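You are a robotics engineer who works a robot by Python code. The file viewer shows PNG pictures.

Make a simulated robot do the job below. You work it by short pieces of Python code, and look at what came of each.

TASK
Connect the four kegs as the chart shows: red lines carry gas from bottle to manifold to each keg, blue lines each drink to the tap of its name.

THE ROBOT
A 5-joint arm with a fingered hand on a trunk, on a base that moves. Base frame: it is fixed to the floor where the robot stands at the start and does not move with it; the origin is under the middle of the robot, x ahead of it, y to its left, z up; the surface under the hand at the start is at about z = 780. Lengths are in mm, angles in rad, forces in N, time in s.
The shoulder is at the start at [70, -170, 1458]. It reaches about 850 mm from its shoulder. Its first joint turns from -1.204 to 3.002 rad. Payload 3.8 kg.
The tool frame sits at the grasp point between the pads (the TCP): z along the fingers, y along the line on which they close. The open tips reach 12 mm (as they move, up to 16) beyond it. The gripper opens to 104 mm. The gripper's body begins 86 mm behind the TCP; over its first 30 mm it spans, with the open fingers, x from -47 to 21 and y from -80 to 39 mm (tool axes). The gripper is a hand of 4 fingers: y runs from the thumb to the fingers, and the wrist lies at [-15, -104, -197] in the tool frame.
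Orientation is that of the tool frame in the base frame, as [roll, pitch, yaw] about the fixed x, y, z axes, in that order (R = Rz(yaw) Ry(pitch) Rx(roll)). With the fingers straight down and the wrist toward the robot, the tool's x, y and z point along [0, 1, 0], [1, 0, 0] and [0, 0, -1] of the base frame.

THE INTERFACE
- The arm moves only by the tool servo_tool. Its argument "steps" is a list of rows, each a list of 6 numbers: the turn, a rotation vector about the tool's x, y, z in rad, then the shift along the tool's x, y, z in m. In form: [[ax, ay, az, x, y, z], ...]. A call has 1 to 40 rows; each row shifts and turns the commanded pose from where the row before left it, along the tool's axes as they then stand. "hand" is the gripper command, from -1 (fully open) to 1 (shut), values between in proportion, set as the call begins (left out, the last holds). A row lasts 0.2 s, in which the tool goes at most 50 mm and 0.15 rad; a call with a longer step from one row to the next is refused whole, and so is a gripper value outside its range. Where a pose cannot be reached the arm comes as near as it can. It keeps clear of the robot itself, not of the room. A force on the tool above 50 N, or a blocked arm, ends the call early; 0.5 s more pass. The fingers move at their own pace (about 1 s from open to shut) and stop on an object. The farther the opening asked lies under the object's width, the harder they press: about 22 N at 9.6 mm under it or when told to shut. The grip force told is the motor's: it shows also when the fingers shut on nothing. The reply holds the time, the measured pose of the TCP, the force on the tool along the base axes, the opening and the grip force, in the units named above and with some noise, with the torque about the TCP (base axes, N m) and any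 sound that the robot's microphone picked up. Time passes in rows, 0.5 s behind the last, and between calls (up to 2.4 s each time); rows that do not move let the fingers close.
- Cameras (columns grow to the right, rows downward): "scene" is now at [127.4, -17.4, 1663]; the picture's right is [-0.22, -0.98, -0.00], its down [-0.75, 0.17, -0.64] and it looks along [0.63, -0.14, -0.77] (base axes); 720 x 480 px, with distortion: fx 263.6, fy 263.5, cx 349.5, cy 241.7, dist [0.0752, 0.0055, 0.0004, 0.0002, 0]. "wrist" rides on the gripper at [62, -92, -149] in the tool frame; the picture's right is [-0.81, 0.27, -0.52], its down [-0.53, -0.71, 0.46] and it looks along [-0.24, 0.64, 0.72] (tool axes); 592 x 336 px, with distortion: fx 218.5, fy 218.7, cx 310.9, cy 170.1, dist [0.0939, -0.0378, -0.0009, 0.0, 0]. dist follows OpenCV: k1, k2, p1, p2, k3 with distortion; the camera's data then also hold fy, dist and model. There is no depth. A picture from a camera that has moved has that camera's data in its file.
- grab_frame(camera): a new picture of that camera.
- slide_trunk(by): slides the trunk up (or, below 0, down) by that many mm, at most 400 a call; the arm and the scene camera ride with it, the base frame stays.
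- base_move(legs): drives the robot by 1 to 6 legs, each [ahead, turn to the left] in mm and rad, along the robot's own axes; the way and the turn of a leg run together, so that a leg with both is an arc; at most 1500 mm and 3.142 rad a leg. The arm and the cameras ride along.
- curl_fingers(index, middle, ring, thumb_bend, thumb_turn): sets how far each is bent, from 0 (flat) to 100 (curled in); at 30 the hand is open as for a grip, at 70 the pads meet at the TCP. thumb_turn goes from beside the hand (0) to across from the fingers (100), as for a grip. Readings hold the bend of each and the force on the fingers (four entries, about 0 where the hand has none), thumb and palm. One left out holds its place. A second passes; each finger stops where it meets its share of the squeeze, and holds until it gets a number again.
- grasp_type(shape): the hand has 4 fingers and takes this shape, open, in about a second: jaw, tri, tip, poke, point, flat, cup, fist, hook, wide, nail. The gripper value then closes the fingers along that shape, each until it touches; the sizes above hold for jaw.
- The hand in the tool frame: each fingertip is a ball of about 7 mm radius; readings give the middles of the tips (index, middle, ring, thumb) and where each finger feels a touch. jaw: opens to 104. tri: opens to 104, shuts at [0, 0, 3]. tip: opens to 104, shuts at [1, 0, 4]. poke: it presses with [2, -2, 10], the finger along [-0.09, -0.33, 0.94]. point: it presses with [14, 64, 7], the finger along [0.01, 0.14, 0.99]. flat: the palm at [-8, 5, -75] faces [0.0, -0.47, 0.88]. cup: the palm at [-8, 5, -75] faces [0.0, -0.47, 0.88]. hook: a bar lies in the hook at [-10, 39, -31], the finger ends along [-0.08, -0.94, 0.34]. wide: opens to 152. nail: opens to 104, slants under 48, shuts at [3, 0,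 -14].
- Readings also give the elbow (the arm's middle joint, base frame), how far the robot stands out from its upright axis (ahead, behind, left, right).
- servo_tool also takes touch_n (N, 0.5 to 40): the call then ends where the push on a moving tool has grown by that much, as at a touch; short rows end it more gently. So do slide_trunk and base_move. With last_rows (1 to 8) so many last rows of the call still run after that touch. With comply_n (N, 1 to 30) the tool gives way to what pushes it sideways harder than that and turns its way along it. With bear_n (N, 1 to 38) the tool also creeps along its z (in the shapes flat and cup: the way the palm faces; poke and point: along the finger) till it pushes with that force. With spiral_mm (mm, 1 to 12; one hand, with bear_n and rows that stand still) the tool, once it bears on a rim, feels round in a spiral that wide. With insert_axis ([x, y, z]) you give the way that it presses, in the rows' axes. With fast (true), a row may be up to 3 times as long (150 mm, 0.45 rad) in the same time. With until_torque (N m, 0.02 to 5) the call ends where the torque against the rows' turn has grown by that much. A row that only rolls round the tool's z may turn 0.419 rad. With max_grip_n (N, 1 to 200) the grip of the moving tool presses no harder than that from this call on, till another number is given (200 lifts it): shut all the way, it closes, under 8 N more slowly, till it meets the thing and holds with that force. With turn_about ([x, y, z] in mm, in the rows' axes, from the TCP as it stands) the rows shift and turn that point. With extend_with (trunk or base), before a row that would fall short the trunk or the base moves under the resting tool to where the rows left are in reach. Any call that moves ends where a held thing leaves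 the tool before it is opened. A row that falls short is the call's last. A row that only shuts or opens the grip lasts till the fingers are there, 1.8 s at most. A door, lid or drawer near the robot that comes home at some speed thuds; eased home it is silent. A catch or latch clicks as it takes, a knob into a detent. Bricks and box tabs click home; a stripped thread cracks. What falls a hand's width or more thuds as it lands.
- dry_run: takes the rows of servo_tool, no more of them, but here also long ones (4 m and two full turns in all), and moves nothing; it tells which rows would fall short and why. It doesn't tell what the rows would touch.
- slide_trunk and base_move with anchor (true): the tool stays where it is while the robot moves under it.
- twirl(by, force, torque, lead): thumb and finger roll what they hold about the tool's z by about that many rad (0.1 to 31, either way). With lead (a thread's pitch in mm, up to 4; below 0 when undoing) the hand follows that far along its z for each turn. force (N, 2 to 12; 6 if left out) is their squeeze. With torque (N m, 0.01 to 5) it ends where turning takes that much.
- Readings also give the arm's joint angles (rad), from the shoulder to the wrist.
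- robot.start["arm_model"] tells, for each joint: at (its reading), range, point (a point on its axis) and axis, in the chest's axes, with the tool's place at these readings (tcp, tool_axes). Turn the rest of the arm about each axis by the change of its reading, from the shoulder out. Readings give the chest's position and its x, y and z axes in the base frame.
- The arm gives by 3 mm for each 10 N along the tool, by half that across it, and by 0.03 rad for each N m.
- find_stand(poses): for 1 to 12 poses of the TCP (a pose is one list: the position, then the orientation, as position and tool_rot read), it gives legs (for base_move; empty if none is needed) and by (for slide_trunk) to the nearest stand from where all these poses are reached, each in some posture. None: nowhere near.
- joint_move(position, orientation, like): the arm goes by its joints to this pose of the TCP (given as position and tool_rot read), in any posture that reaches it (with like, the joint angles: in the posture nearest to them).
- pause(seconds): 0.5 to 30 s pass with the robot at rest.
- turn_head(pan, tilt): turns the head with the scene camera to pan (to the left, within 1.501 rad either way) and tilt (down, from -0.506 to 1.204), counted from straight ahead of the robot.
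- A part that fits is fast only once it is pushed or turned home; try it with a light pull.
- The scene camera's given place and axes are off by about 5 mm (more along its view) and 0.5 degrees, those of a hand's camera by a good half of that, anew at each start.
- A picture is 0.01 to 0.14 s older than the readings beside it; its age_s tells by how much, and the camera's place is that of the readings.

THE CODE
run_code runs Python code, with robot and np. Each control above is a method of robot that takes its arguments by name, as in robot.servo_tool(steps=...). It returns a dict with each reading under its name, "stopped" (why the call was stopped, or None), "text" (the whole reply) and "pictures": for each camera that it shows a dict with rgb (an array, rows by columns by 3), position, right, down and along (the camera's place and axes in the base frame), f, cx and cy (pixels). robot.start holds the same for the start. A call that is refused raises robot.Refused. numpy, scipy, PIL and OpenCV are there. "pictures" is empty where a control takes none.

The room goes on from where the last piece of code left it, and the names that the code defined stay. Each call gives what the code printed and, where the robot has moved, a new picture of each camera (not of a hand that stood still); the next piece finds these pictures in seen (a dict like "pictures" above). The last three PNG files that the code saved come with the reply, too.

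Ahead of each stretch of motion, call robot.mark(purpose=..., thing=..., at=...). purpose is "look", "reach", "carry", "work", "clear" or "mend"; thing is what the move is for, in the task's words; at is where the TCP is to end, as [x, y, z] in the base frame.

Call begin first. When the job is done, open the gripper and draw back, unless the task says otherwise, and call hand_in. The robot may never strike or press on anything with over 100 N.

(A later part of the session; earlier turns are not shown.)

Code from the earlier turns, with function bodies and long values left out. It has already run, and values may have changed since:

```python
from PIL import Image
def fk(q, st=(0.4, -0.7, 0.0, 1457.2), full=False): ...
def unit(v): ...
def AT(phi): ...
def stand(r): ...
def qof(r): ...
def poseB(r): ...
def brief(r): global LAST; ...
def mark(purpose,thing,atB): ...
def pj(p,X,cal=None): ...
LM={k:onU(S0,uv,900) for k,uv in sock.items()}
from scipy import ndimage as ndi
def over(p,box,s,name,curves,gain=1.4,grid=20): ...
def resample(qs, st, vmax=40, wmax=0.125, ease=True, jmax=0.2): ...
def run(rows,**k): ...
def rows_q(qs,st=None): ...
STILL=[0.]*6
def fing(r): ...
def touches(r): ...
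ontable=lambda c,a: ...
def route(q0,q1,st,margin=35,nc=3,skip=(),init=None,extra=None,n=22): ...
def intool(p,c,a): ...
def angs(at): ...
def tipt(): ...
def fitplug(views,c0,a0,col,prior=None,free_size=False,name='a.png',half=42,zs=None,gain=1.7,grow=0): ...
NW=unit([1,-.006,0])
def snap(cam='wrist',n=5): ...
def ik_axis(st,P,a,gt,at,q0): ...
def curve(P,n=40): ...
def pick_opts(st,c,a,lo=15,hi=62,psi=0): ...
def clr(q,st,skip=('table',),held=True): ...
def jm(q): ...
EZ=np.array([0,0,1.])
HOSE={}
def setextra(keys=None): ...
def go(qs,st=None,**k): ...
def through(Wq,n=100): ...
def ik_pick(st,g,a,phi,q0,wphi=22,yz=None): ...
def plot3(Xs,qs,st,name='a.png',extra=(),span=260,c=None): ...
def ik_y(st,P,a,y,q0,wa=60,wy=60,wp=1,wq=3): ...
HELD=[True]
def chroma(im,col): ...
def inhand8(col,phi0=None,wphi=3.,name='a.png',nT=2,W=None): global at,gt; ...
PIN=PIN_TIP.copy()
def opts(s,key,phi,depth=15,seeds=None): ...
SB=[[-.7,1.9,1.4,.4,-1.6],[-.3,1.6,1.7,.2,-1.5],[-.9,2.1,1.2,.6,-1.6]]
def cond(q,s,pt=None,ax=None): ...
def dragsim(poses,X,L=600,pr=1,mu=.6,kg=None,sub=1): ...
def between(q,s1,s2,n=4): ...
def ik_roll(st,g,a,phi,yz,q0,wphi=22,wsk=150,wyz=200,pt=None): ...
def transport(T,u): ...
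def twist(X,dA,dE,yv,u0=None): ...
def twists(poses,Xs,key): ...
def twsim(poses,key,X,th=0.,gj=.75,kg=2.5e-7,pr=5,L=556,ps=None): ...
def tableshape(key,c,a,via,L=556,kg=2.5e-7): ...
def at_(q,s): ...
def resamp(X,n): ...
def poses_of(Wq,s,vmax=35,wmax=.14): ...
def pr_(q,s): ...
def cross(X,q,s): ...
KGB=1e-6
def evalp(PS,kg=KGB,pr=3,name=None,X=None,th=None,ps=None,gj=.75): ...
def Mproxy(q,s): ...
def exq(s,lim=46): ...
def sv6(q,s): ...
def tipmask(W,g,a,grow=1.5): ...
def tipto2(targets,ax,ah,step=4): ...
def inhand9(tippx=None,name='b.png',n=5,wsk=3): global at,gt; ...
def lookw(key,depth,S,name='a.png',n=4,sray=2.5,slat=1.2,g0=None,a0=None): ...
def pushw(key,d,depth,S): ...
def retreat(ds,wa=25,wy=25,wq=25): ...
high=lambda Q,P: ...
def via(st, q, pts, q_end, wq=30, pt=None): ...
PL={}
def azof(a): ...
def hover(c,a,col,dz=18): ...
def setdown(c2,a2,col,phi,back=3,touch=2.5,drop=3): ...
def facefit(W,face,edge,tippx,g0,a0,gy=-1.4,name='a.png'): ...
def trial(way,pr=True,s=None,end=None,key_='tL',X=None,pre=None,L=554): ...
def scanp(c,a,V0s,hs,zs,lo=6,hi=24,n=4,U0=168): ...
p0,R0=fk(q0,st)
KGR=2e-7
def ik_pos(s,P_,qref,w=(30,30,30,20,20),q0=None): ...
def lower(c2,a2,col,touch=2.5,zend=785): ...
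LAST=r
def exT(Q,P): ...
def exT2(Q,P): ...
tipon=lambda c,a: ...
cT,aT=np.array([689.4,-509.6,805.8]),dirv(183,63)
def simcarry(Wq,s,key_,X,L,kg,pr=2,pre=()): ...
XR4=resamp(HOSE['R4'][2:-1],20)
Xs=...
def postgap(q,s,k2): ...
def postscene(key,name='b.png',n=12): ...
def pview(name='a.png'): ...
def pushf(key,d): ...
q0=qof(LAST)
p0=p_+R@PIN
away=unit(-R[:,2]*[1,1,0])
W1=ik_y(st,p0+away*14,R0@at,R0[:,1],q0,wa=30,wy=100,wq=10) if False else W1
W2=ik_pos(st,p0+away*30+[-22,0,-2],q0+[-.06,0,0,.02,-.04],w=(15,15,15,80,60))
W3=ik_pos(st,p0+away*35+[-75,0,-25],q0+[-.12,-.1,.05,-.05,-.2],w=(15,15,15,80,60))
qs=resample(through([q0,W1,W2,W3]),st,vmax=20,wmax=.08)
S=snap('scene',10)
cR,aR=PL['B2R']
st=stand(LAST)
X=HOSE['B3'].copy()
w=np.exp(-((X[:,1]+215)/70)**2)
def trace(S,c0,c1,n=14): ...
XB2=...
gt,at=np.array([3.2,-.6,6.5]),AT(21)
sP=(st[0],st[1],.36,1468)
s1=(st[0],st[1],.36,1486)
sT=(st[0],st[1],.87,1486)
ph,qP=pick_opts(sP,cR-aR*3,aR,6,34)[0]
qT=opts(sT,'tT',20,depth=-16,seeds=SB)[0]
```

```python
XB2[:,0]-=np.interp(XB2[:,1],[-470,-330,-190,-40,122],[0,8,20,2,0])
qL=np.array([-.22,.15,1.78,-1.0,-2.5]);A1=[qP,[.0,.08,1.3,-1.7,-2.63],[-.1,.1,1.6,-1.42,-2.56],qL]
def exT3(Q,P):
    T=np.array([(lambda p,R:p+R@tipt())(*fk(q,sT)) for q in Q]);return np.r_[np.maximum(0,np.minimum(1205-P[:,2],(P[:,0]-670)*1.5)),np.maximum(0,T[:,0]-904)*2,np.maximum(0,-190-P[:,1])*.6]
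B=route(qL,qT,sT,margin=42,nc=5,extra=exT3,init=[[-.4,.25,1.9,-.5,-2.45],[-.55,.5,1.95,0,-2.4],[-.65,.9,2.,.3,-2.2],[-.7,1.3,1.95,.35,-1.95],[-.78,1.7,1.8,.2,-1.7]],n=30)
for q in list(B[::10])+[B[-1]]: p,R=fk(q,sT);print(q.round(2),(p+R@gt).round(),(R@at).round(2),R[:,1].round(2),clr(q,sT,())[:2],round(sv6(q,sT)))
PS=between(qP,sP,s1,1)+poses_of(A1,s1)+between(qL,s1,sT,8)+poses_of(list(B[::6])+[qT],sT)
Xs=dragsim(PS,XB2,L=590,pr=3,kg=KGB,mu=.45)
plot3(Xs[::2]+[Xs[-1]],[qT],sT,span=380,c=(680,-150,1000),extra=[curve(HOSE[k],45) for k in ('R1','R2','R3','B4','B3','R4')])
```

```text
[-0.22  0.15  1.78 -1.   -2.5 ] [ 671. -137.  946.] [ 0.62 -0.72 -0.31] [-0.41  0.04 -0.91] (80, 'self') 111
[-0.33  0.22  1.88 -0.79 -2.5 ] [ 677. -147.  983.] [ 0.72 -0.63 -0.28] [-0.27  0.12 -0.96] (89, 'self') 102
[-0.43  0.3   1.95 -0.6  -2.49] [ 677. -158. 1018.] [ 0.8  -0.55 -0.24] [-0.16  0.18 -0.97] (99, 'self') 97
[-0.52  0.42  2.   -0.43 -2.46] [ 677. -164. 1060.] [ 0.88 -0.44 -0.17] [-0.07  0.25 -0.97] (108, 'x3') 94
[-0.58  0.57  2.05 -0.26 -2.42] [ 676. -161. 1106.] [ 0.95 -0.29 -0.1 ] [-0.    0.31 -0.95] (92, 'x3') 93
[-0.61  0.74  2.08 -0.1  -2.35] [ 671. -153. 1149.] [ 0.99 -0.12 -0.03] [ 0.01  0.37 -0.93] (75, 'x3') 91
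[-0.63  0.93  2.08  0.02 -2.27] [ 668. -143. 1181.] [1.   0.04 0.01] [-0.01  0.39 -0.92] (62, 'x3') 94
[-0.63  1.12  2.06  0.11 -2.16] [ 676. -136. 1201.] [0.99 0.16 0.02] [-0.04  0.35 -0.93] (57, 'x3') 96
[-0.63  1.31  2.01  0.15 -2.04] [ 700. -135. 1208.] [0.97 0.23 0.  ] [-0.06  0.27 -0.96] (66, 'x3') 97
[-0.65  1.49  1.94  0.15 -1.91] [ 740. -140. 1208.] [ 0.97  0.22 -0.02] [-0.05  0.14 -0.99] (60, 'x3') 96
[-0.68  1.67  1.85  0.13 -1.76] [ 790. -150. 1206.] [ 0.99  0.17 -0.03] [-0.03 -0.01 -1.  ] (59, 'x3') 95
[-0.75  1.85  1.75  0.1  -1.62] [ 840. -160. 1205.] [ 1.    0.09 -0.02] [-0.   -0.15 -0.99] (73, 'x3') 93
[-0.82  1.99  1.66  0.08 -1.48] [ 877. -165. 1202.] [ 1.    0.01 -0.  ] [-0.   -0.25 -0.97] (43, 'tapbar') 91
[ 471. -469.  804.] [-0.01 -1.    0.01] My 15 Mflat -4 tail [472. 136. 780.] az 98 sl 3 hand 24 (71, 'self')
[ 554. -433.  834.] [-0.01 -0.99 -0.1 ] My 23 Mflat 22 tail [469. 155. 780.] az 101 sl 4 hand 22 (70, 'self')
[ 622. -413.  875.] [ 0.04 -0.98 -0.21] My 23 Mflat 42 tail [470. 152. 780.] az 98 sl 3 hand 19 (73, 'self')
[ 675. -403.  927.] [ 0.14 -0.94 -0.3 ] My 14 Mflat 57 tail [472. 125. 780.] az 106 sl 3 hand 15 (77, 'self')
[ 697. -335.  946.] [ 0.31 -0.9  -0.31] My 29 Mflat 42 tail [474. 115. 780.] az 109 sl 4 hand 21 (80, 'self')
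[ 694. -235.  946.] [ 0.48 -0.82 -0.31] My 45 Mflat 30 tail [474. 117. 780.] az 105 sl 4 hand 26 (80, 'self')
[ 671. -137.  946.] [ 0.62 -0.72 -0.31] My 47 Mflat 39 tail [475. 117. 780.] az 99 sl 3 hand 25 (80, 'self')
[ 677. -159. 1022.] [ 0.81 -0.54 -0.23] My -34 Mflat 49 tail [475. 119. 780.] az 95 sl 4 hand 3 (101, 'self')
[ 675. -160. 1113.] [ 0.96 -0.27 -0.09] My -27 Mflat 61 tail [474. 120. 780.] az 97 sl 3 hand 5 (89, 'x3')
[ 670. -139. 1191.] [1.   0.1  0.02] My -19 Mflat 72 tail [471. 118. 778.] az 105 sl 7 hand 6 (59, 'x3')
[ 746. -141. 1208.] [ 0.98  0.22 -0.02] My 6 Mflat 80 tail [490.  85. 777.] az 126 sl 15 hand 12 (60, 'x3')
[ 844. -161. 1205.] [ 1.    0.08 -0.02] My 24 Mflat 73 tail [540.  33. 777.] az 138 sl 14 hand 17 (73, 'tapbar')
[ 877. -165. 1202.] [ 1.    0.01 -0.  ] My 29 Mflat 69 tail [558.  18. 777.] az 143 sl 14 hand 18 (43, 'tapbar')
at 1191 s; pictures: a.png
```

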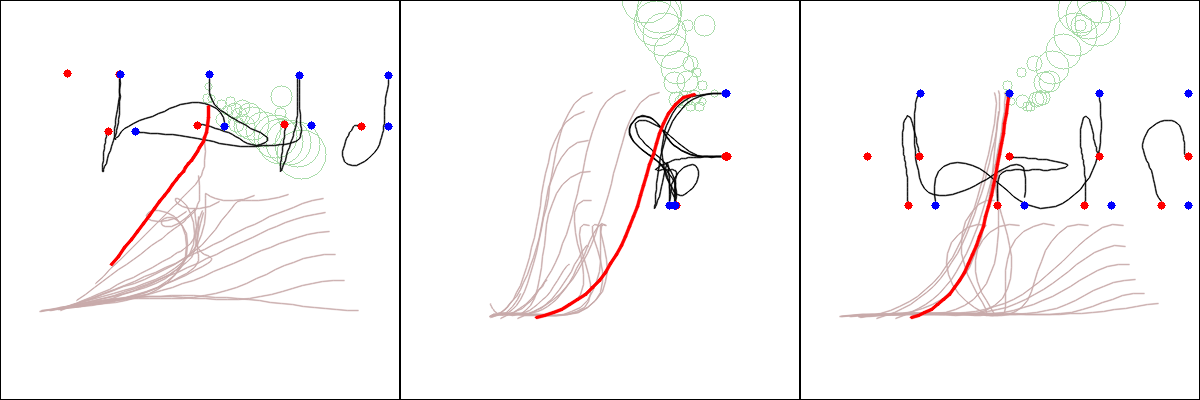

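```python
for qL in (np.array([-.5,.36,1.95,-.4,-2.47]),np.array([-.58,.57,2.03,-.2,-2.42])):
    A1=[qP,[.0,.08,1.3,-1.7,-2.63],[-.12,.1,1.6,-1.4,-2.56],[-.3,.2,1.82,-.88,-2.5],qL]
    B=route(qL,qT,sT,margin=42,nc=4,extra=exT3,init=[[-.6,.7,2.05,-.1,-2.35],[-.65,1.1,2.05,.1,-2.15],[-.65,1.4,1.95,.15,-1.95],[-.72,1.75,1.8,.1,-1.7]],n=26)
    PS=between(qP,sP,s1,1)+poses_of(A1,s1)+between(qL,s1,sT,8)+poses_of(list(B[::6])+[qT],sT)
    Xs=dragsim(PS,XB2,L=590,pr=2,kg=KGB,mu=.45);print()
plot3(Xs[::2]+[Xs[-1]],[qT],sT,span=380,c=(680,-150,1000),extra=[curve(HOSE[k],45) for k in ('R1','R2','R3','B4','B3','R4')])
```

```text
[ 471. -469.  804.] [-0.01 -1.    0.01] My 15 Mflat -4 tail [472. 136. 780.] az 98 sl 3 hand 24 (71, 'self')
[ 528. -443.  823.] [-0.01 -1.   -0.06] My 22 Mflat 14 tail [469. 154. 780.] az 101 sl 4 hand 23 (70, 'self')
[ 576. -426.  845.] [ 0.   -0.99 -0.14] My 24 Mflat 28 tail [469. 156. 780.] az 101 sl 4 hand 21 (71, 'self')
[ 616. -416.  870.] [ 0.04 -0.98 -0.21] My 23 Mflat 41 tail [470. 153. 780.] az 99 sl 3 hand 19 (73, 'self')
[ 649. -413.  901.] [ 0.11 -0.96 -0.26] My 18 Mflat 51 tail [471. 136. 780.] az 102 sl 3 hand 17 (77, 'self')
[ 676. -418.  941.] [ 0.22 -0.93 -0.28] My 11 Mflat 59 tail [477. 106. 780.] az 108 sl 3 hand 15 (84, 'self')
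[ 687. -422.  990.] [ 0.36 -0.89 -0.27] My 2 Mflat 65 tail [487.  76. 780.] az 111 sl 3 hand 12 (93, 'self')
[ 678. -424. 1041.] [ 0.53 -0.82 -0.21] My -6 Mflat 68 tail [498.  47. 780.] az 110 sl 3 hand 10 (107, 'self')
[ 690. -359. 1041.] [ 0.63 -0.75 -0.21] My -16 Mflat 62 tail [498.  48. 780.] az 109 sl 4 hand 7 (107, 'self')
[ 693. -293. 1041.] [ 0.72 -0.66 -0.21] My -29 Mflat 55 tail [498.  49. 780.] az 110 sl 4 hand 4 (79, 'x3')
[ 687. -226. 1041.] [ 0.8  -0.57 -0.21] My -39 Mflat 47 tail [497.  50. 780.] az 110 sl 4 hand 3 (93, 'x3')
[ 674. -162. 1041.] [ 0.86 -0.46 -0.21] My -43 Mflat 42 tail [497.  51. 780.] az 111 sl 4 hand 3 (107, 'self')
[ 677. -155. 1106.] [ 0.95 -0.3  -0.11] My -40 Mflat 51 tail [497.  52. 780.] az 112 sl 3 hand 3 (90, 'x3')
[ 675. -139. 1170.] [ 1.   -0.1  -0.01] My -38 Mflat 57 tail [497.  53. 780.] az 111 sl 2 hand 3 (66, 'x3')
[ 690. -131. 1212.] [0.99 0.12 0.04] My -29 Mflat 65 tail [496.  53. 778.] az 112 sl 5 hand 4 (54, 'x3')
[ 750. -144. 1208.] [0.99 0.15 0.  ] My -8 Mflat 75 tail [495.  51. 777.] az 124 sl 9 hand 9 (52, 'x3')
[ 814. -159. 1206.] [ 0.99  0.11 -0.01] My 14 Mflat 76 tail [511.  34. 777.] az 138 sl 15 hand 14 (57, 'x3')
[ 877. -165. 1202.] [ 1.    0.01 -0.  ] My 28 Mflat 69 tail [549.   5. 777.] az 146 sl 14 hand 18 (43, 'tapbar')

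[ 471. -469.  804.] [-0.01 -1.    0.01] My 15 Mflat -4 tail [472. 136. 780.] az 98 sl 3 hand 24 (71, 'self')
[ 529. -443.  823.] [-0.01 -1.   -0.06] My 22 Mflat 14 tail [469. 154. 780.] az 101 sl 4 hand 23 (70, 'self')
[ 576. -426.  845.] [ 0.   -0.99 -0.14] My 24 Mflat 28 tail [469. 156. 780.] az 101 sl 4 hand 21 (71, 'self')
[ 616. -416.  870.] [ 0.04 -0.98 -0.21] My 23 Mflat 41 tail [470. 153. 780.] az 99 sl 3 hand 19 (73, 'self')
[ 649. -413.  901.] [ 0.11 -0.96 -0.27] My 18 Mflat 51 tail [471. 136. 780.] az 101 sl 3 hand 17 (76, 'self')
[ 676. -417.  941.] [ 0.22 -0.93 -0.29] My 11 Mflat 59 tail [477. 107. 780.] az 108 sl 3 hand 15 (84, 'self')
[ 691. -424.  994.] [ 0.36 -0.9  -0.26] My 1 Mflat 65 tail [489.  71. 780.] az 112 sl 3 hand 12 (95, 'self')
[ 693. -429. 1053.] [ 0.53 -0.83 -0.19] My -7 Mflat 68 tail [505.  31. 780.] az 111 sl 3 hand 10 (92, 'x6')
[ 680. -423. 1108.] [ 0.7  -0.71 -0.09] My -12 Mflat 69 tail [516.   1. 779.] az 107 sl 4 hand 8 (92, 'x6')
[ 691. -358. 1108.] [ 0.79 -0.61 -0.09] My -22 Mflat 65 tail [516.   1. 780.] az 107 sl 3 hand 6 (88, 'x3')
[ 694. -291. 1108.] [ 0.86 -0.51 -0.09] My -31 Mflat 59 tail [516.   2. 780.] az 107 sl 3 hand 4 (62, 'x3')
[ 688. -225. 1108.] [ 0.92 -0.39 -0.09] My -38 Mflat 53 tail [515.   3. 780.] az 107 sl 3 hand 3 (74, 'x3')
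[ 674. -160. 1108.] [ 0.96 -0.27 -0.09] My -42 Mflat 47 tail [515.   4. 780.] az 107 sl 3 hand 3 (90, 'x3')
[ 672. -146. 1168.] [ 1.   -0.04 -0.  ] My -39 Mflat 54 tail [515.   5. 780.] az 107 sl 2 hand 3 (64, 'x3')
[ 686. -134. 1208.] [0.98 0.18 0.03] My -31 Mflat 62 tail [515.   5. 779.] az 107 sl 4 hand 4 (57, 'x3')
[ 748. -144. 1207.] [ 0.98  0.19 -0.01] My -12 Mflat 72 tail [511.   4. 778.] az 119 sl 5 hand 8 (54, 'x3')
[ 812. -157. 1206.] [ 0.99  0.12 -0.02] My 10 Mflat 75 tail [510.   1. 777.] az 138 sl 11 hand 13 (60, 'x3')
[ 877. -165. 1202.] [ 1.    0.01 -0.  ] My 27 Mflat 69 tail [536. -16. 777.] az 150 sl 14 hand 17 (43, 'tapbar')
at 1191 s; pictures: a.png
```

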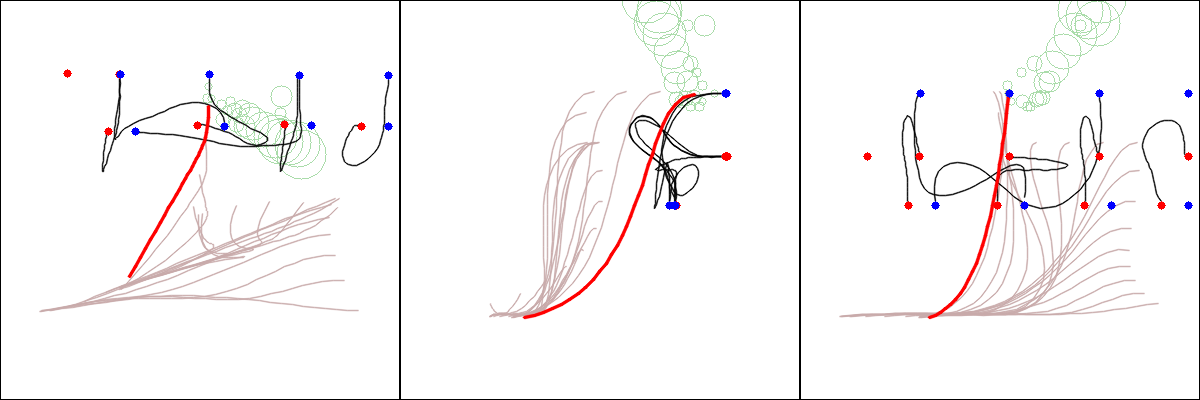

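```python
st=stand(LAST);q0=qof(LAST);sU=(st[0],st[1],st[2],1486);print([clr(q0,s,())[:2] for q,s in between(q0,st,sU,5)])
p,R=fk(qP,sP);qpre=ik_pick(s1,p+R@PIN+EZ*55,aR,21.5,qP,wphi=8);print(qpre.round(2),fk(qpre,s1)[0].round(),angs(fk(qpre,s1)[1].T@aR),fk(qpre,s1)[1][:,1].round(2),round(sv6(qpre,s1)))
qpre=ik_y(s1,p+R@gt+EZ*50+[25,0,0],R@at,R[:,1],qP,wa=30,wy=30,wq=8);print(qpre.round(2),fk(qpre,s1)[0].round(),fk(qpre,s1)[1][:,1].round(2),round(sv6(qpre,s1)))
B=route(q0,qpre,sU,margin=55,nc=4,n=26,extra=lambda Q,P:np.maximum(0,Q[:,3]-1.3)*200)
qs=resample(B,sU,vmax=42,wmax=.135,jmax=.17);print(len(qs))
for q in qs[::2]: p,R=fk(q,sU);print(q.round(2),p.round(),R[:,2].round(2),clr(q,sU,())[:2],round(sv6(q,sU)))
print(min(clr(qpre,s,())[:2] for q,s in between(qpre,sU,s1,8)))
```

```text
[(58, 'kegT'), (70, 'kegT'), (66, 'x6'), (58, 'x6'), (49, 'x6')]
[-0.01  0.09  1.24 -1.95 -2.68] [ 470. -464.  846.] phi 22.0 skew 0.0 [-1.  0. -0.] 96
[ 0.08  0.1   1.1  -1.92 -2.69] [ 495. -463.  840.] [-1.    0.    0.01] 84
27
[-1.02  1.38  1.12  1.25 -0.47] [ 721. -483. 1064.] [ 0.42  0.64 -0.65] (49, 'x6') 146
[-1.    1.22  1.12  1.09 -0.57] [ 711. -518. 1020.] [ 0.58  0.53 -0.62] (94, 'kegT') 126
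[-0.95  1.06  1.15  0.82 -0.77] [ 707. -542.  970.] [ 0.75  0.37 -0.55] (86, 'kegT') 101
[-0.89  0.95  1.2   0.51 -0.97] [ 711. -556.  931.] [ 0.85  0.21 -0.48] (68, 'kegT') 84
[-0.81  0.86  1.25  0.18 -1.17] [ 716. -564.  902.] [ 0.91  0.05 -0.42] (63, 'kegT') 79
[-0.73  0.78  1.3  -0.15 -1.34] [ 719. -567.  883.] [ 0.92 -0.1  -0.38] (59, 'kegT') 88
[-0.63  0.7   1.34 -0.47 -1.5 ] [ 715. -564.  872.] [ 0.9  -0.24 -0.37] (58, 'kegT') 105
[-0.52  0.62  1.37 -0.8  -1.65] [ 704. -552.  865.] [ 0.85 -0.36 -0.39] (56, 'table') 118
[-0.39  0.53  1.38 -1.13 -1.82] [ 685. -523.  862.] [ 0.76 -0.47 -0.45] (54, 'table') 121
[-0.24  0.42  1.36 -1.44 -2.02] [ 656. -474.  860.] [ 0.65 -0.52 -0.56] (55, 'table') 118
[-0.12  0.32  1.31 -1.66 -2.23] [ 625. -419.  856.] [ 0.52 -0.51 -0.69] (57, 'table') 110
[-0.02  0.22  1.24 -1.8  -2.42] [ 592. -368.  851.] [ 0.39 -0.45 -0.8 ] (60, 'table') 100
[ 0.05  0.14  1.15 -1.89 -2.6 ] [ 555. -326.  844.] [ 0.24 -0.38 -0.89] (62, 'table') 89
[ 0.08  0.1   1.1  -1.92 -2.69] [ 534. -308.  840.] [ 0.16 -0.35 -0.92] (63, 'table') 84
(63, 'table')
at 1191 s; pictures: none, as the robot has not moved
```

```python
mark('reach','a blue line for TONIC',cR+EZ*55)
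brief(robot.slide_trunk(by=float(1486-stand(LAST)[3])));st=stand(LAST)
qpre=np.array([.0,.09,1.22,-1.9,-2.68]);print(fk(qpre,s1)[0].round())
qs=resample(route(qof(LAST),qpre,st,margin=55,nc=4,n=26,extra=lambda Q,P:np.maximum(0,Q[:,3]-1.3)*200),st,vmax=42,wmax=.135,jmax=.17);assert min(clr(q,st,())[0] for q in qs)>40
r=go(qs,hand=.4)
brief(robot.base_move(legs=[[0,float(.37-stand(LAST)[2])]]))
brief(robot.turn_head(pan=-.3,tilt=.85));st=stand(LAST)
W=snap(n=4);P,R=W['pose'];c2,a2=fitplug([W],cR,aR,'b',ontable,half=40,name='a.png',grow=-1);print(c2.round(1),azof(a2),(P+R@PIN-c2).round(1),angs(R.T@a2),round(fitplug.cost,1))
```

```text
t=1192.7 stop=None P=[ 717.9 -481.2 1062. ] F=[-0.5  0.2  0.1] T=[-0.03  0.03  0.  ] w=31.5 gf=0.0 q=[-1.025  1.379  1.122  1.246 -0.466] st=[ 171.316 -299.514    0.807 1486.   ]
[ 484. -459.  839.]
t=1198.6 stop=None P=[ 518.2 -308.9  839.9] F=[-0.2 -0.3  0. ] T=[ 0.01 -0.06  0.  ] w=29.6 gf=0.0 q=[-0.007  0.091  1.232 -1.902 -2.679] st=[ 171.079 -299.241    0.807 1486.   ]
    ["joints allow a turn about the tool's z of: [0.0, 0.0]"]
t=1200.4 stop=None P=[ 483.1 -454.4  838.4] F=[-0.  -1.3 -0.1] T=[-0.03 -0.    0.01] w=29.6 gf=0.1 q=[-0.005  0.091  1.229 -1.901 -2.679] st=[ 169.72  -301.229    0.371 1485.   ]
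t=1201.8 stop=None P=[ 483.3 -454.7  838.5] F=[-0.7 -0.4 -0.3] T=[-0.04  0.01  0.  ] w=29.6 gf=0.0 q=[-0.005  0.091  1.229 -1.901 -2.679] st=[ 169.585 -301.751    0.372 1485.   ]
[ 470.6 -469.   788. ] -90.5 [12.8 11.9 48.2] phi 21.3 skew 1.0 3.7
at 1202 s; pictures: scene, wrist, a.png
```

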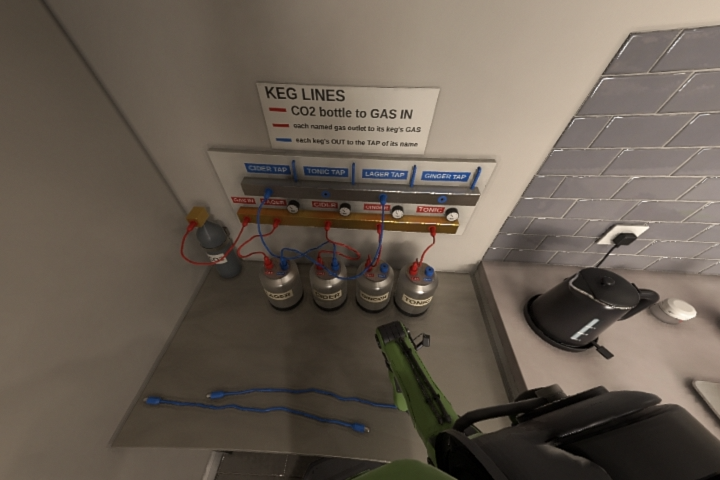

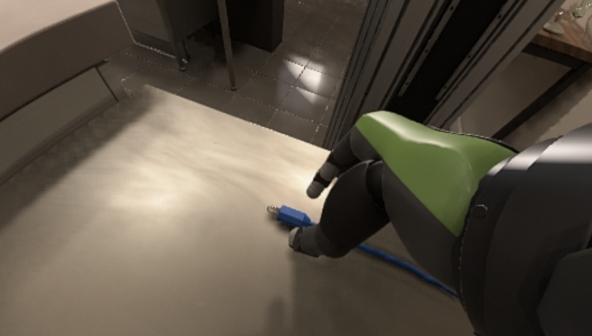

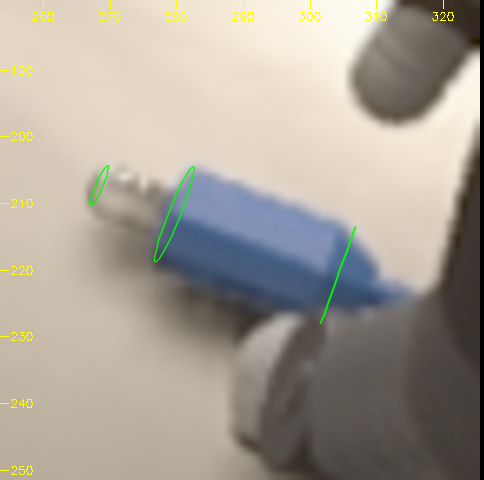

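```python
cR,aR=c2.copy(),unit(a2*[1,1,0]+aR)
pf,Rf=fk(qof(LAST),st);off=(pf+Rf@PIN)-(P+R@PIN);pm,Rm=poseB(LAST);print(off.round(1),((pf+Rf@PIN)-(pm+Rm@PIN)).round(1))
qP=ik_roll(st,cR-aR*3+EZ*18+off,aR,21,.005,qof(LAST),wphi=3);print(qP.round(2),angs(fk(qP,st)[1].T@aR))
mark('reach','a blue line for TONIC',cR+EZ*18)
r=go(resample(through([qof(LAST),qP]),st,vmax=16,wmax=.06),hand=.46)
def look_hover(c,a,col):
    W=snap(n=3);P,R=W['pose'];c2,a2=fitplug([W],c,a,col,lambda cc,aa:ontable(cc,aa)+[(aa-a)@np.cross(EZ,a)*12],half=34,name='b.png',grow=-1);a2=unit(a2*[1,1,0])
    print('   plug',c2.round(1),azof(a2),'pinch-target',(P+R@PIN-c2+a2*3).round(1),angs(R.T@a2),R[:,1].round(3),round(fitplug.cost,1));hover.W=W;return c2,a2
c2,a2=look_hover(cR,aR,'b')
```

```text
[ 0.2 -0.5 -0.1] [-0.3 -1.5  0.5]
[ 0.06  0.09  1.   -1.8  -2.67] phi 22.6 skew 0.0
t=1202.9 stop=None P=[ 469.3 -464.3  808.8] F=[-0.1 -0.  -0.4] T=[ 0.02  0.01 -0.01] w=26.4 gf=0.0 q=[ 0.059  0.091  0.997 -1.799 -2.674] st=[ 169.473 -301.664    0.372 1485.   ]
    ["joints allow a turn about the tool's z of: [0.0, 0.0]"]
   plug [ 471.3 -469.5  788. ] -91.2 pinch-target [-1.4 -0.4 18.1] phi 22.6 skew 1.0 [-1.     0.003  0.009] 2.2
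at 1203 s; pictures: scene, wrist, b.png
```

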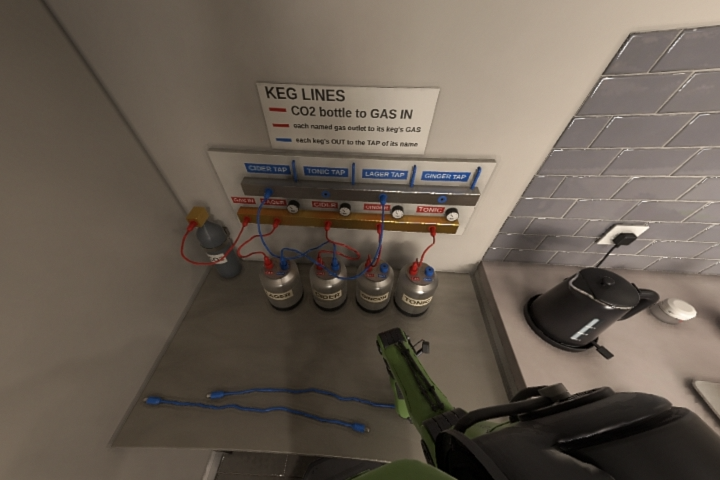

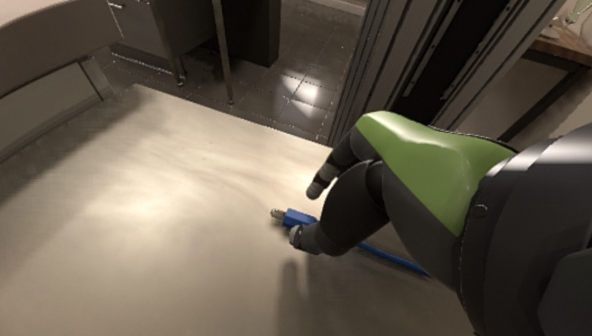

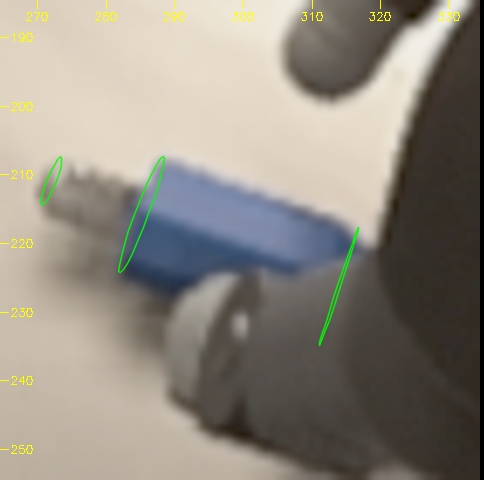

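```python
mark('reach','a blue line for TONIC',c2)
g_,a_=lower(c2,a2,'b',touch=2.5,zend=789.3)
```

```text
t=1204.7 stop=the force on the tool changed by as much as was asked; the commanded pose is now the measured one P=[ 471.1 -462.5  794.1] F=[-0.  -0.6 -1. ] T=[-0.03 -0.    0.01] w=28.6 gf=0.0 q=[ 0.058  0.091  1.    -1.803 -2.674] st=[ 170.598 -300.21     0.372 1469.3  ]
    ['stopped: the force on the tool changed by as much as was asked; the commanded pose is now the measured one']
   pinch point [ 471.5 -464.   791.2] phi 22.7 skew 1.0 y [-1.     0.003  0.009]
   tips [[-0.4, 20.6, 3.3], [-9.2, -4.0, -47.4], [-25.4, -7.4, -56.0], [-0.5, -22.2, 2.9]] forces [0.0, 0.1, 0.1, 0.1, 0.0, 0.1] bend [58.0, 93.0, 95.0, 59.0, 100.0]
   plug in tool [ 2.1 -1.7  6.5] phi 22.7 skew -0.3 offset 2.2 []
at 1205 s; pictures: scene, wrist, a.png
```

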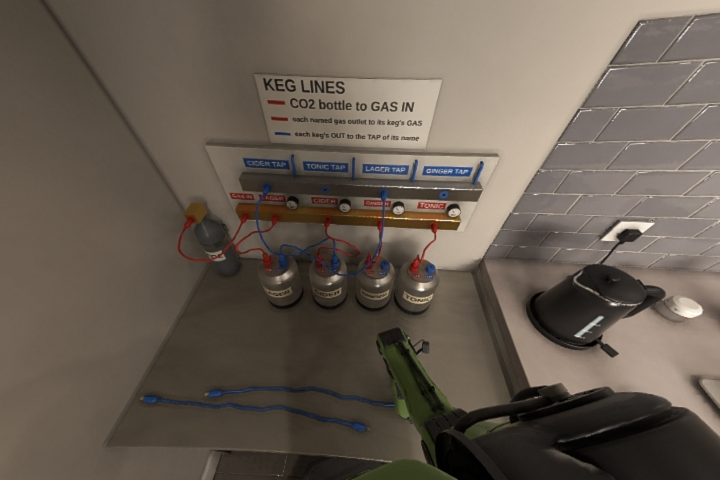

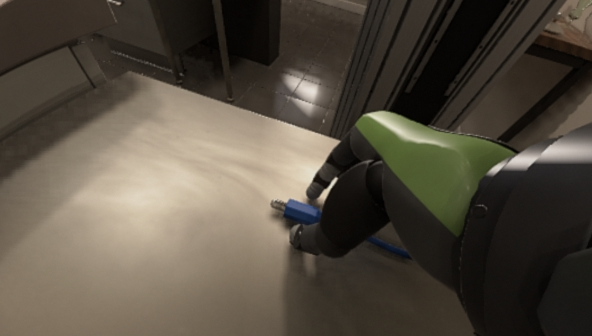

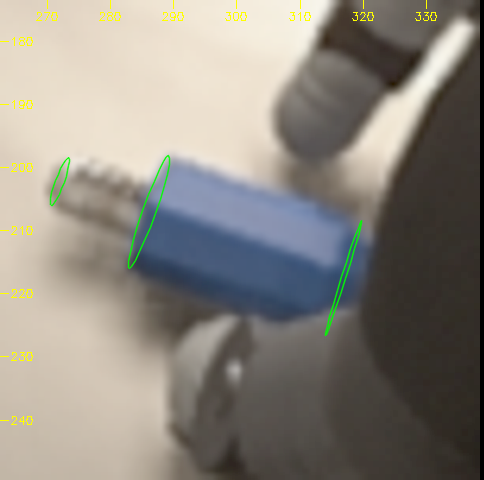

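```python
st=stand(LAST);q0=qof(LAST);p,R=fk(q0,st)
q1=ik_roll(st,p+R@PIN+R[:,1]*(g_[1]+.4)-a2*.6-EZ*.7,a2,22.6,.009,q0,wphi=3)
r=run(rows_q([q0,q1])+[STILL]*2,hand=.58);fing(r);T=touches(r)
W=snap(n=3);cc,aa=fitplug([W],c2,a2,'b',ontable,half=34,name='b.png',grow=-2);g_,a_=intool(W,cc,aa);of=(g_[2]-3.3)*a_[0]-(g_[0]-.3)*a_[2];print(g_.round(1),angs(a_),'offset',round(of,1),T)
if not T and of<2.4:
    r=run([STILL]*5,hand=1);fing(r);HELD[0]=True
    gt,at=g_.copy(),a_.copy();inhand8('b',22.6,2,nT=0)
```

```text
t=1205.8 stop=None P=[ 472.  -462.7  793.7] F=[-0.4 -0.1  1.4] T=[ 0.02 -0.02  0.  ] w=21.0 gf=0.1 q=[ 0.072  0.089  0.974 -1.796 -2.656] st=[ 170.598 -300.21     0.372 1469.3  ]
    ['mean force: [0.08, 0.14, 0.04]', 'touch: [-, -, -, [-4.7, -18.1, 10.6]]', "joints allow a turn about the tool's z of: [0.0, 0.0]"]
   tips [[0.4, 15.1, 3.9], [-9.0, -3.9, -47.8], [-25.4, -7.4, -56.0], [-0.2, -16.7, 1.5]] forces [0.0, 0.0, 0.1, 0.0, 1.7, 0.1] bend [63.0, 94.0, 96.0, 62.0, 100.0]
[ 3.4 -0.1  6.7] phi 23.3 skew -2.3 offset 1.9 [None, None, None, array([ -4.7, -18.1,  10.6])]
at 1206 s; pictures: scene, wrist, b.png
```

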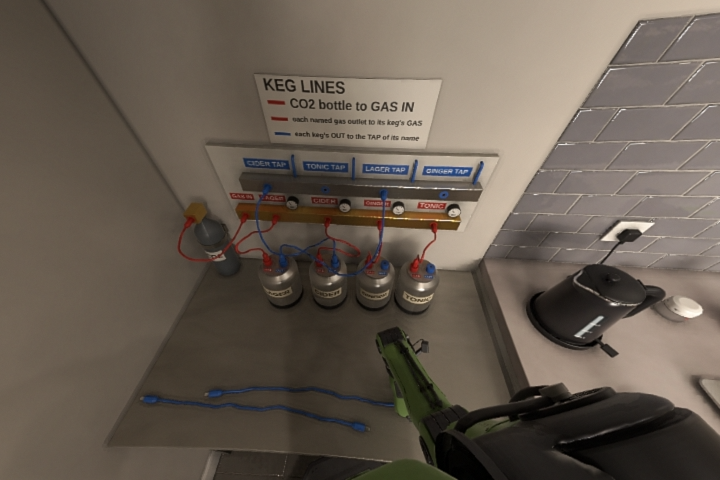

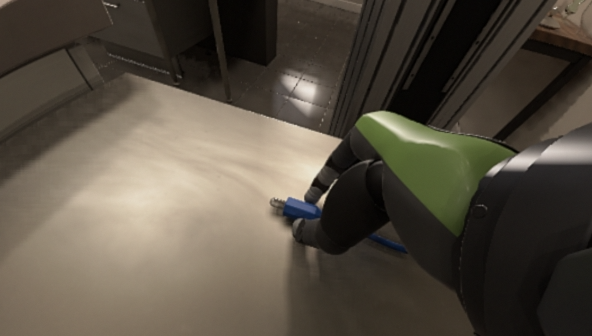

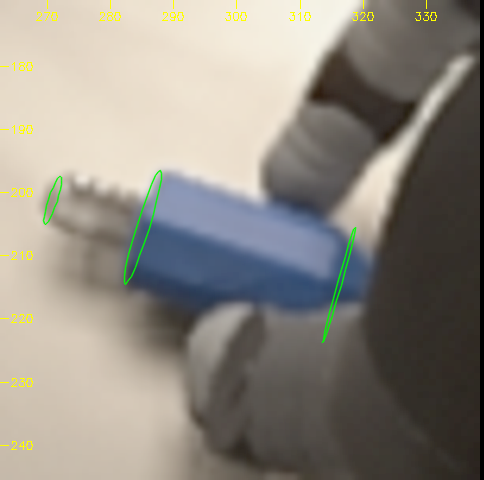

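```python
r=robot.pause(seconds=.5);LAST=r;T=touches(r);fing(r)
if T:
    r=robot.slide_trunk(by=1.0);brief(r);fing(r);T=touches(r)
W=snap(n=3);cc,aa=fitplug([W],c2,a2,'b',ontable,half=34,name='b.png',grow=-2);g_,a_=intool(W,cc,aa);of=(g_[2]-3.3)*a_[0]-(g_[0]-.3)*a_[2];print(g_.round(1),angs(a_),'offset',round(of,1),T)
if not T and of<3.:
    r=run([STILL]*5,hand=1);fing(r);HELD[0]=True
    gt,at=g_.copy(),a_.copy();inhand8('b',22.8,2,nT=0)
```

```text
tips [[0.1, 18.4, 3.9], [-9.5, -4.3, -47.3], [-25.2, -8.0, -55.0], [0.2, -21.1, 3.6]] forces [0.0, 0.0, 0.1, 0.0, 1.1, 0.0] bend [61.0, 93.0, 95.0, 61.0, 100.0]
t=1206.9 stop=None P=[ 470.9 -463.1  793.2] F=[-0.1  0.2  1.7] T=[-0.03 -0.03 -0.01] w=20.5 gf=0.0 q=[ 0.077  0.089  0.96  -1.785 -2.656] st=[ 170.339 -300.546    0.372 1472.5  ]
    ['touch: [-, -, -, [-5.6, -22.1, 12.2]]']
   tips [[0.1, 18.4, 3.9], [-9.5, -4.3, -47.3], [-25.2, -8.0, -55.0], [0.2, -21.1, 3.6]] forces [0.1, 0.1, 0.0, 0.1, 1.8, 0.0] bend [61.0, 93.0, 95.0, 62.0, 100.0]
[ 3.  -0.3  8.1] phi 23.2 skew -2.1 offset 3.4 [None, None, None, array([ -5.6, -22.1,  12.2])]
at 1207 s; pictures: scene, wrist, b.png
```

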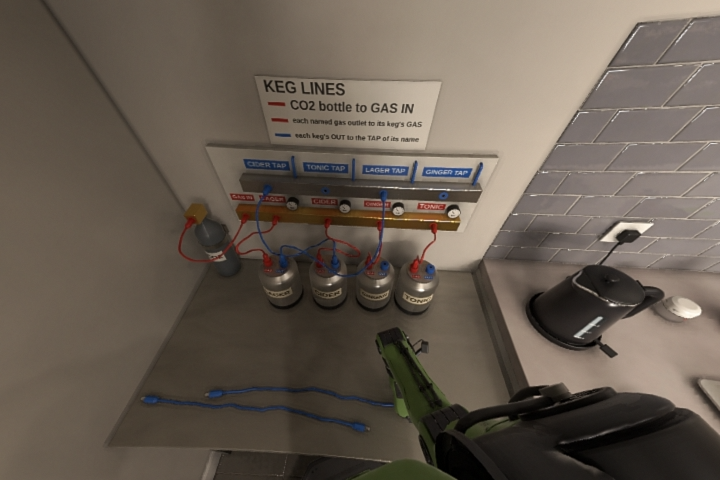

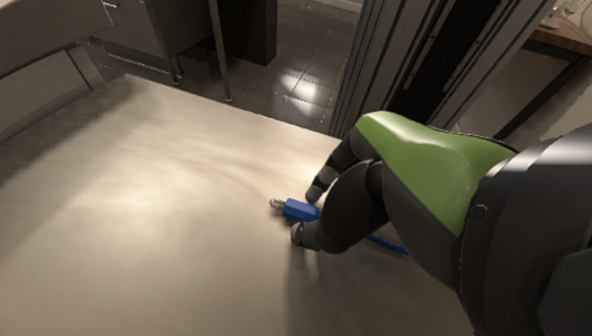

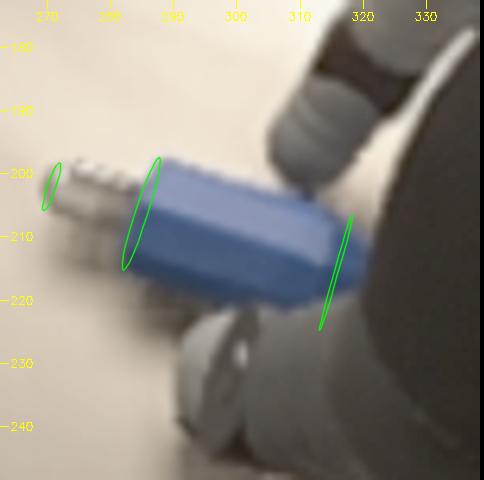

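```python
st=stand(LAST);q0=qof(LAST);p,R=fk(q0,st)
q1=ik_roll(st,p+R@PIN+EZ*.8,a2,22.8,R[2,1]-.008,q0,wphi=3)
r=run(rows_q([q0,q1])+[STILL]*2);fing(r);T=touches(r)
W=snap(n=4);cc,aa=fitplug([W],c2,a2,'b',ontable,half=34,name='b.png',grow=-2);g_,a_=intool(W,cc,aa);of=(g_[2]-3.3)*a_[0]-(g_[0]-.3)*a_[2];print(g_.round(1),angs(a_),'offset',round(of,1),T,W['pose'][0].round(1))
if not T and of<3.6:
    r=run([STILL]*5,hand=1);fing(r);HELD[0]=True
    gt,at=g_.copy(),a_.copy();inhand8('b',22.8,2,nT=0)
```

```text
t=1207.6 stop=None P=[ 471.7 -461.9  794.4] F=[ 0.   0.  -0.1] T=[-0.01 -0.01 -0.01] w=22.6 gf=0.0 q=[ 0.073  0.089  0.969 -1.792 -2.656] st=[ 170.351 -300.645    0.372 1472.2  ]
    ['mean force: [0.27, -0.29, 0.51]', "joints allow a turn about the tool's z of: [0.0, 0.0]"]
   tips [[0.1, 18.4, 3.9], [-9.5, -4.3, -47.3], [-25.2, -8.0, -55.0], [0.0, -18.8, 2.6]] forces [0.0, 0.1, 0.0, 0.0, 0.0, 0.1] bend [61.0, 93.0, 95.0, 61.0, 100.0]
[ 3.2 -1.2  7.4] phi 23.2 skew -0.8 offset 2.6 [] [ 471.7 -463.6  793.6]
t=1209.6 stop=None P=[ 471.3 -462.3  797. ] F=[0.9 0.2 4.4] T=[-0.02  0.02  0.04] w=11.1 gf=21.9 q=[ 0.063  0.089  0.993 -1.798 -2.653] st=[ 170.016 -300.385    0.372 1472.2  ]
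    ['mean force: [0.06, -0.35, 2.3]', 'touch: [[0.5, 4.6, 3.9], -, -, [-1.8, -8.3, 3.4]]', "joints allow a turn about the tool's z of: [0.0, 0.0]"]
   tips [[0.7, 7.8, 3.0], [-7.2, -3.0, -57.2], [-24.9, -5.5, -64.9], [-1.0, -12.4, 1.0]] forces [19.0, 0.0, 0.1, 0.0, 18.4, 0.0] bend [70.0, 100.0, 100.0, 64.0, 100.0]
   in hand [ 0.4 -1.8 12.5] phi 25.1 skew -4.4 offset 8.2 ym -1.8 cost 23.3 tip px [270.2 208.1] 19.0 [0.7, 7.8, 3.0] [-1.0, -12.4, 1.0]
at 1210 s; pictures: scene, wrist, b.png, a.png
```

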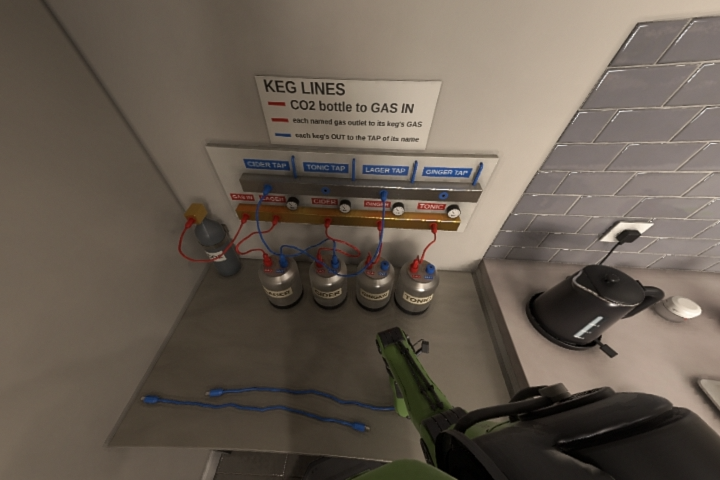

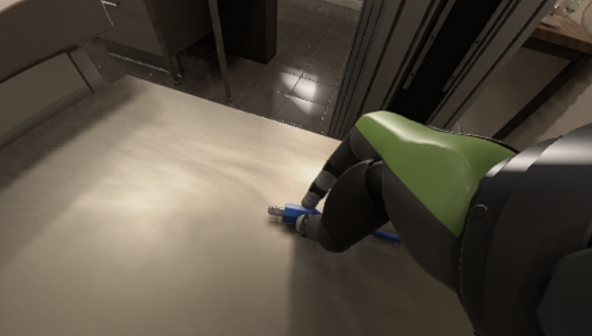

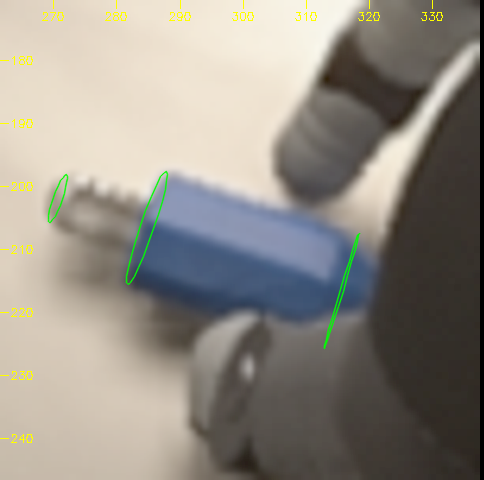

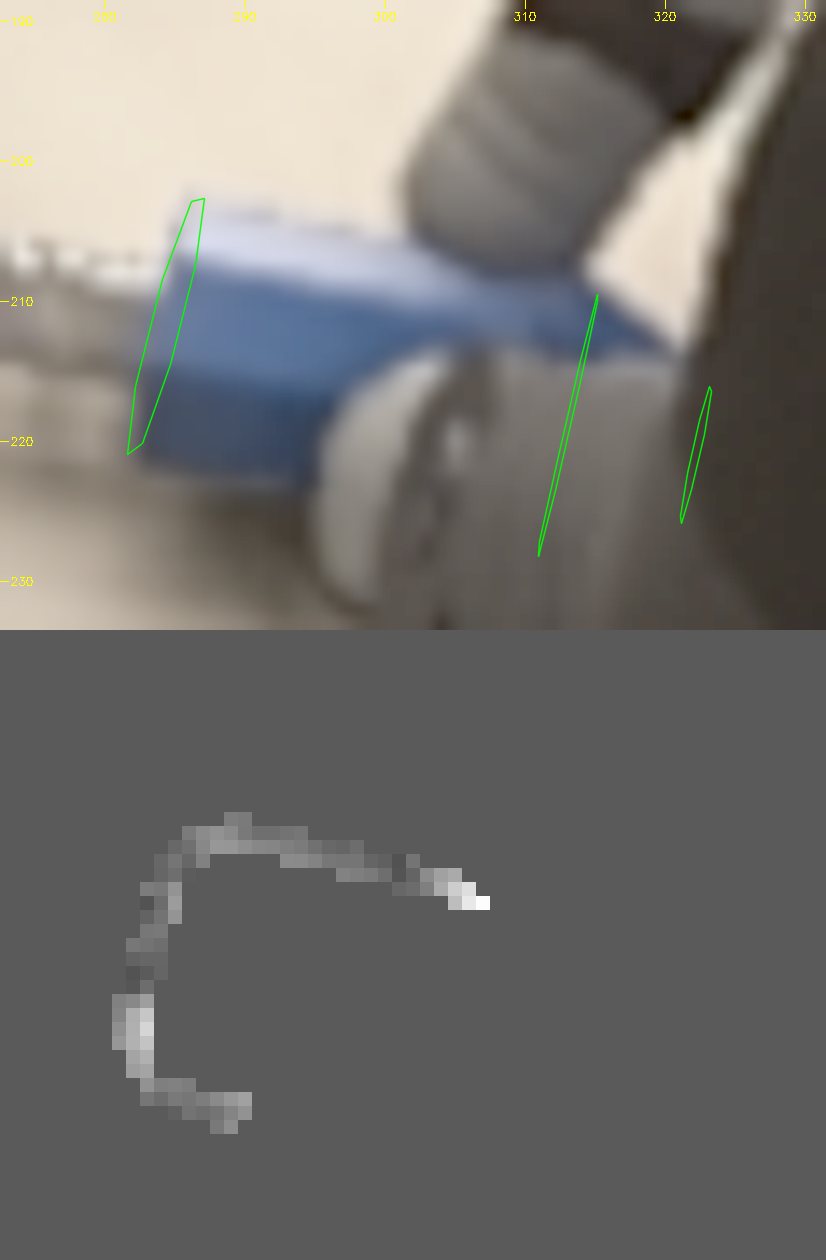

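```python
mark('mend','the blue line for TONIC: seat the pinch lower',poseB(LAST)[0]-EZ*3)
r=run([STILL]*3,hand=.6);fing(r);HELD[0]=False
W=snap(n=3);P,R=W['pose'];cc,aa=fitplug([W],c2,a2,'b',ontable,half=34,name=None,grow=-2);g_,a_=intool(W,cc,aa);print(g_.round(1),angs(a_),'offset',round((g_[2]-3.3)*a_[0]-(g_[0]-.3)*a_[2],1),P.round(1))
st=stand(LAST);q0=qof(LAST);p,R=fk(q0,st);zr=poseB(LAST)[0][2]
q1=ik_roll(st,p+R@PIN+R[:,1]*(g_[1]+.4)*.8+EZ*(793.0-(zr+P[2]+.8)/2),unit(aa*[1,1,0]+a2),22.6,-.025,q0,wphi=3)
r=run(rows_q([q0,q1])+[STILL]*2);fing(r);T=touches(r)
W=snap(n=4);cc,aa=fitplug([W],c2,a2,'b',ontable,half=34,name='b.png',grow=-2);g_,a_=intool(W,cc,aa);of=(g_[2]-3.3)*a_[0]-(g_[0]-.3)*a_[2];print(g_.round(1),angs(a_),'offset',round(of,1),T,W['pose'][0].round(1),W['pose'][1][2,1])
```

```text
t=1211.7 stop=None P=[ 471.4 -462.5  796.9] F=[-0.2 -0.9  0.1] T=[0.   0.   0.01] w=22.1 gf=0.1 q=[ 0.063  0.089  0.995 -1.799 -2.653] st=[ 170.351 -300.645    0.372 1472.2  ]
    ['mean force: [-0.19, -0.16, 0.41]', "joints allow a turn about the tool's z of: [0.0, 0.0]"]
   tips [[-0.4, 17.1, 3.9], [-8.6, -3.4, -50.4], [-25.2, -6.5, -56.4], [0.0, -17.2, 3.7]] forces [0.0, 0.0, 0.1, 0.0, 0.0, 0.0] bend [62.0, 96.0, 95.0, 62.0, 100.0]
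[ 2.2  0.2 10.6] phi 23.3 skew -4.1 offset 5.9 [ 472.3 -464.2  796.9]
t=1212.8 stop=None P=[ 469.5 -461.8  791.2] F=[0.1 0.3 4.5] T=[-0.01  0.05  0.02] w=20.7 gf=2.0 q=[ 0.038  0.089  1.021 -1.772 -2.69 ] st=[ 169.06  -300.003    0.372 1470.6  ]
    ['mean force: [-0.04, 0.11, 5.01]', 'touch: [[-2.3, 13.3, 8.1], -, -, [-1.5, -9.8, 4.8]]', "joints allow a turn about the tool's z of: [0.0, 0.0]"]
   tips [[0.3, 14.2, 3.2], [-8.6, -3.4, -50.4], [-24.8, -7.3, -59.0], [0.4, -13.2, 2.0]] forces [5.3, 0.1, 0.1, 0.0, 3.2, 0.0] bend [65.0, 95.0, 98.0, 62.0, 100.0]
[5.  1.  5.9] phi 21.5 skew -3.2 offset 0.6 [array([-2.3, 13.3,  8.1]), None, None, array([-1.5, -9.8,  4.8])] [ 470.6 -463.5  791.6] -0.016311760935437045
at 1213 s; pictures: scene, wrist, b.png
```

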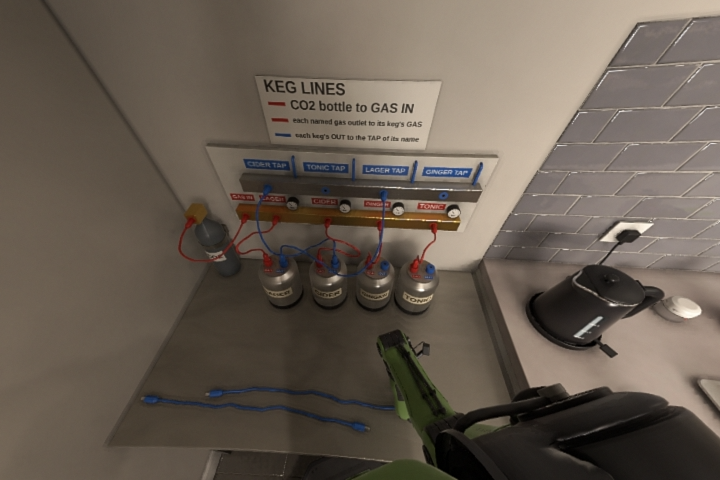

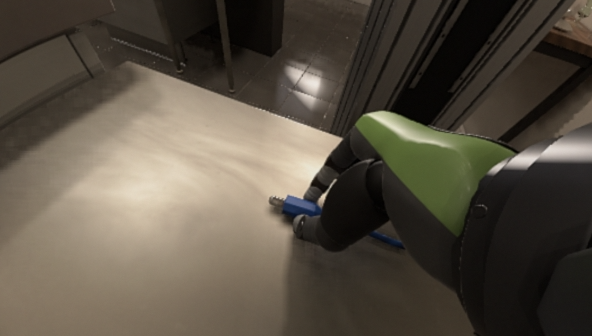

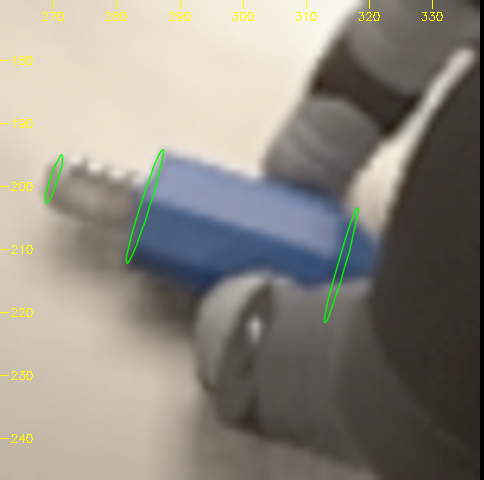

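```python
def easeup(dz,a2,**k):
    st=stand(LAST);q0=qof(LAST);p,R=fk(q0,st);t=R.T@a2
    q1=ik_roll(st,p+R@PIN+EZ*dz,unit(R@AT(np.degrees(np.arctan2(t[2],t[0])))),np.degrees(np.arctan2(t[2],t[0])),R[2,1],q0,wphi=3)
    r=run(rows_q([q0,q1])+[STILL]*2,**k);fing(r);return r
r=easeup(2.2,a2);T=touches(r)
W=snap(n=4);cc,aa=fitplug([W],c2,a2,'b',ontable,half=34,name='b.png',grow=-2);g_,a_=intool(W,cc,aa);of=(g_[2]-3.3)*a_[0]-(g_[0]-.3)*a_[2];print(g_.round(1),angs(a_),'offset',round(of,1),T,W['pose'][0].round(1),W['pose'][1][2,1])
```

```text
t=1213.7 stop=None P=[ 470.1 -462.8  792.1] F=[-0.  -0.5 -0.1] T=[0.02 0.   0.03] w=20.7 gf=0.7 q=[ 0.033  0.089  1.033 -1.777 -2.69 ] st=[ 169.594 -300.237    0.372 1470.6  ]
    ['mean force: [0.19, 0.02, 0.49]', "joints allow a turn about the tool's z of: [0.0, 0.0]"]
   tips [[0.9, 16.8, 3.5], [-8.1, -4.0, -49.2], [-24.7, -6.7, -57.4], [-0.2, -17.0, 3.4]] forces [0.1, 0.1, 0.0, 0.0, 0.0, 0.0] bend [62.0, 94.0, 96.0, 63.0, 100.0]
[ 4.6 -0.4  5.5] phi 21.5 skew -3.5 offset 0.5 [] [ 469.9 -463.8  791.5] -0.019223816313666934
at 1214 s; pictures: scene, wrist, b.png
```

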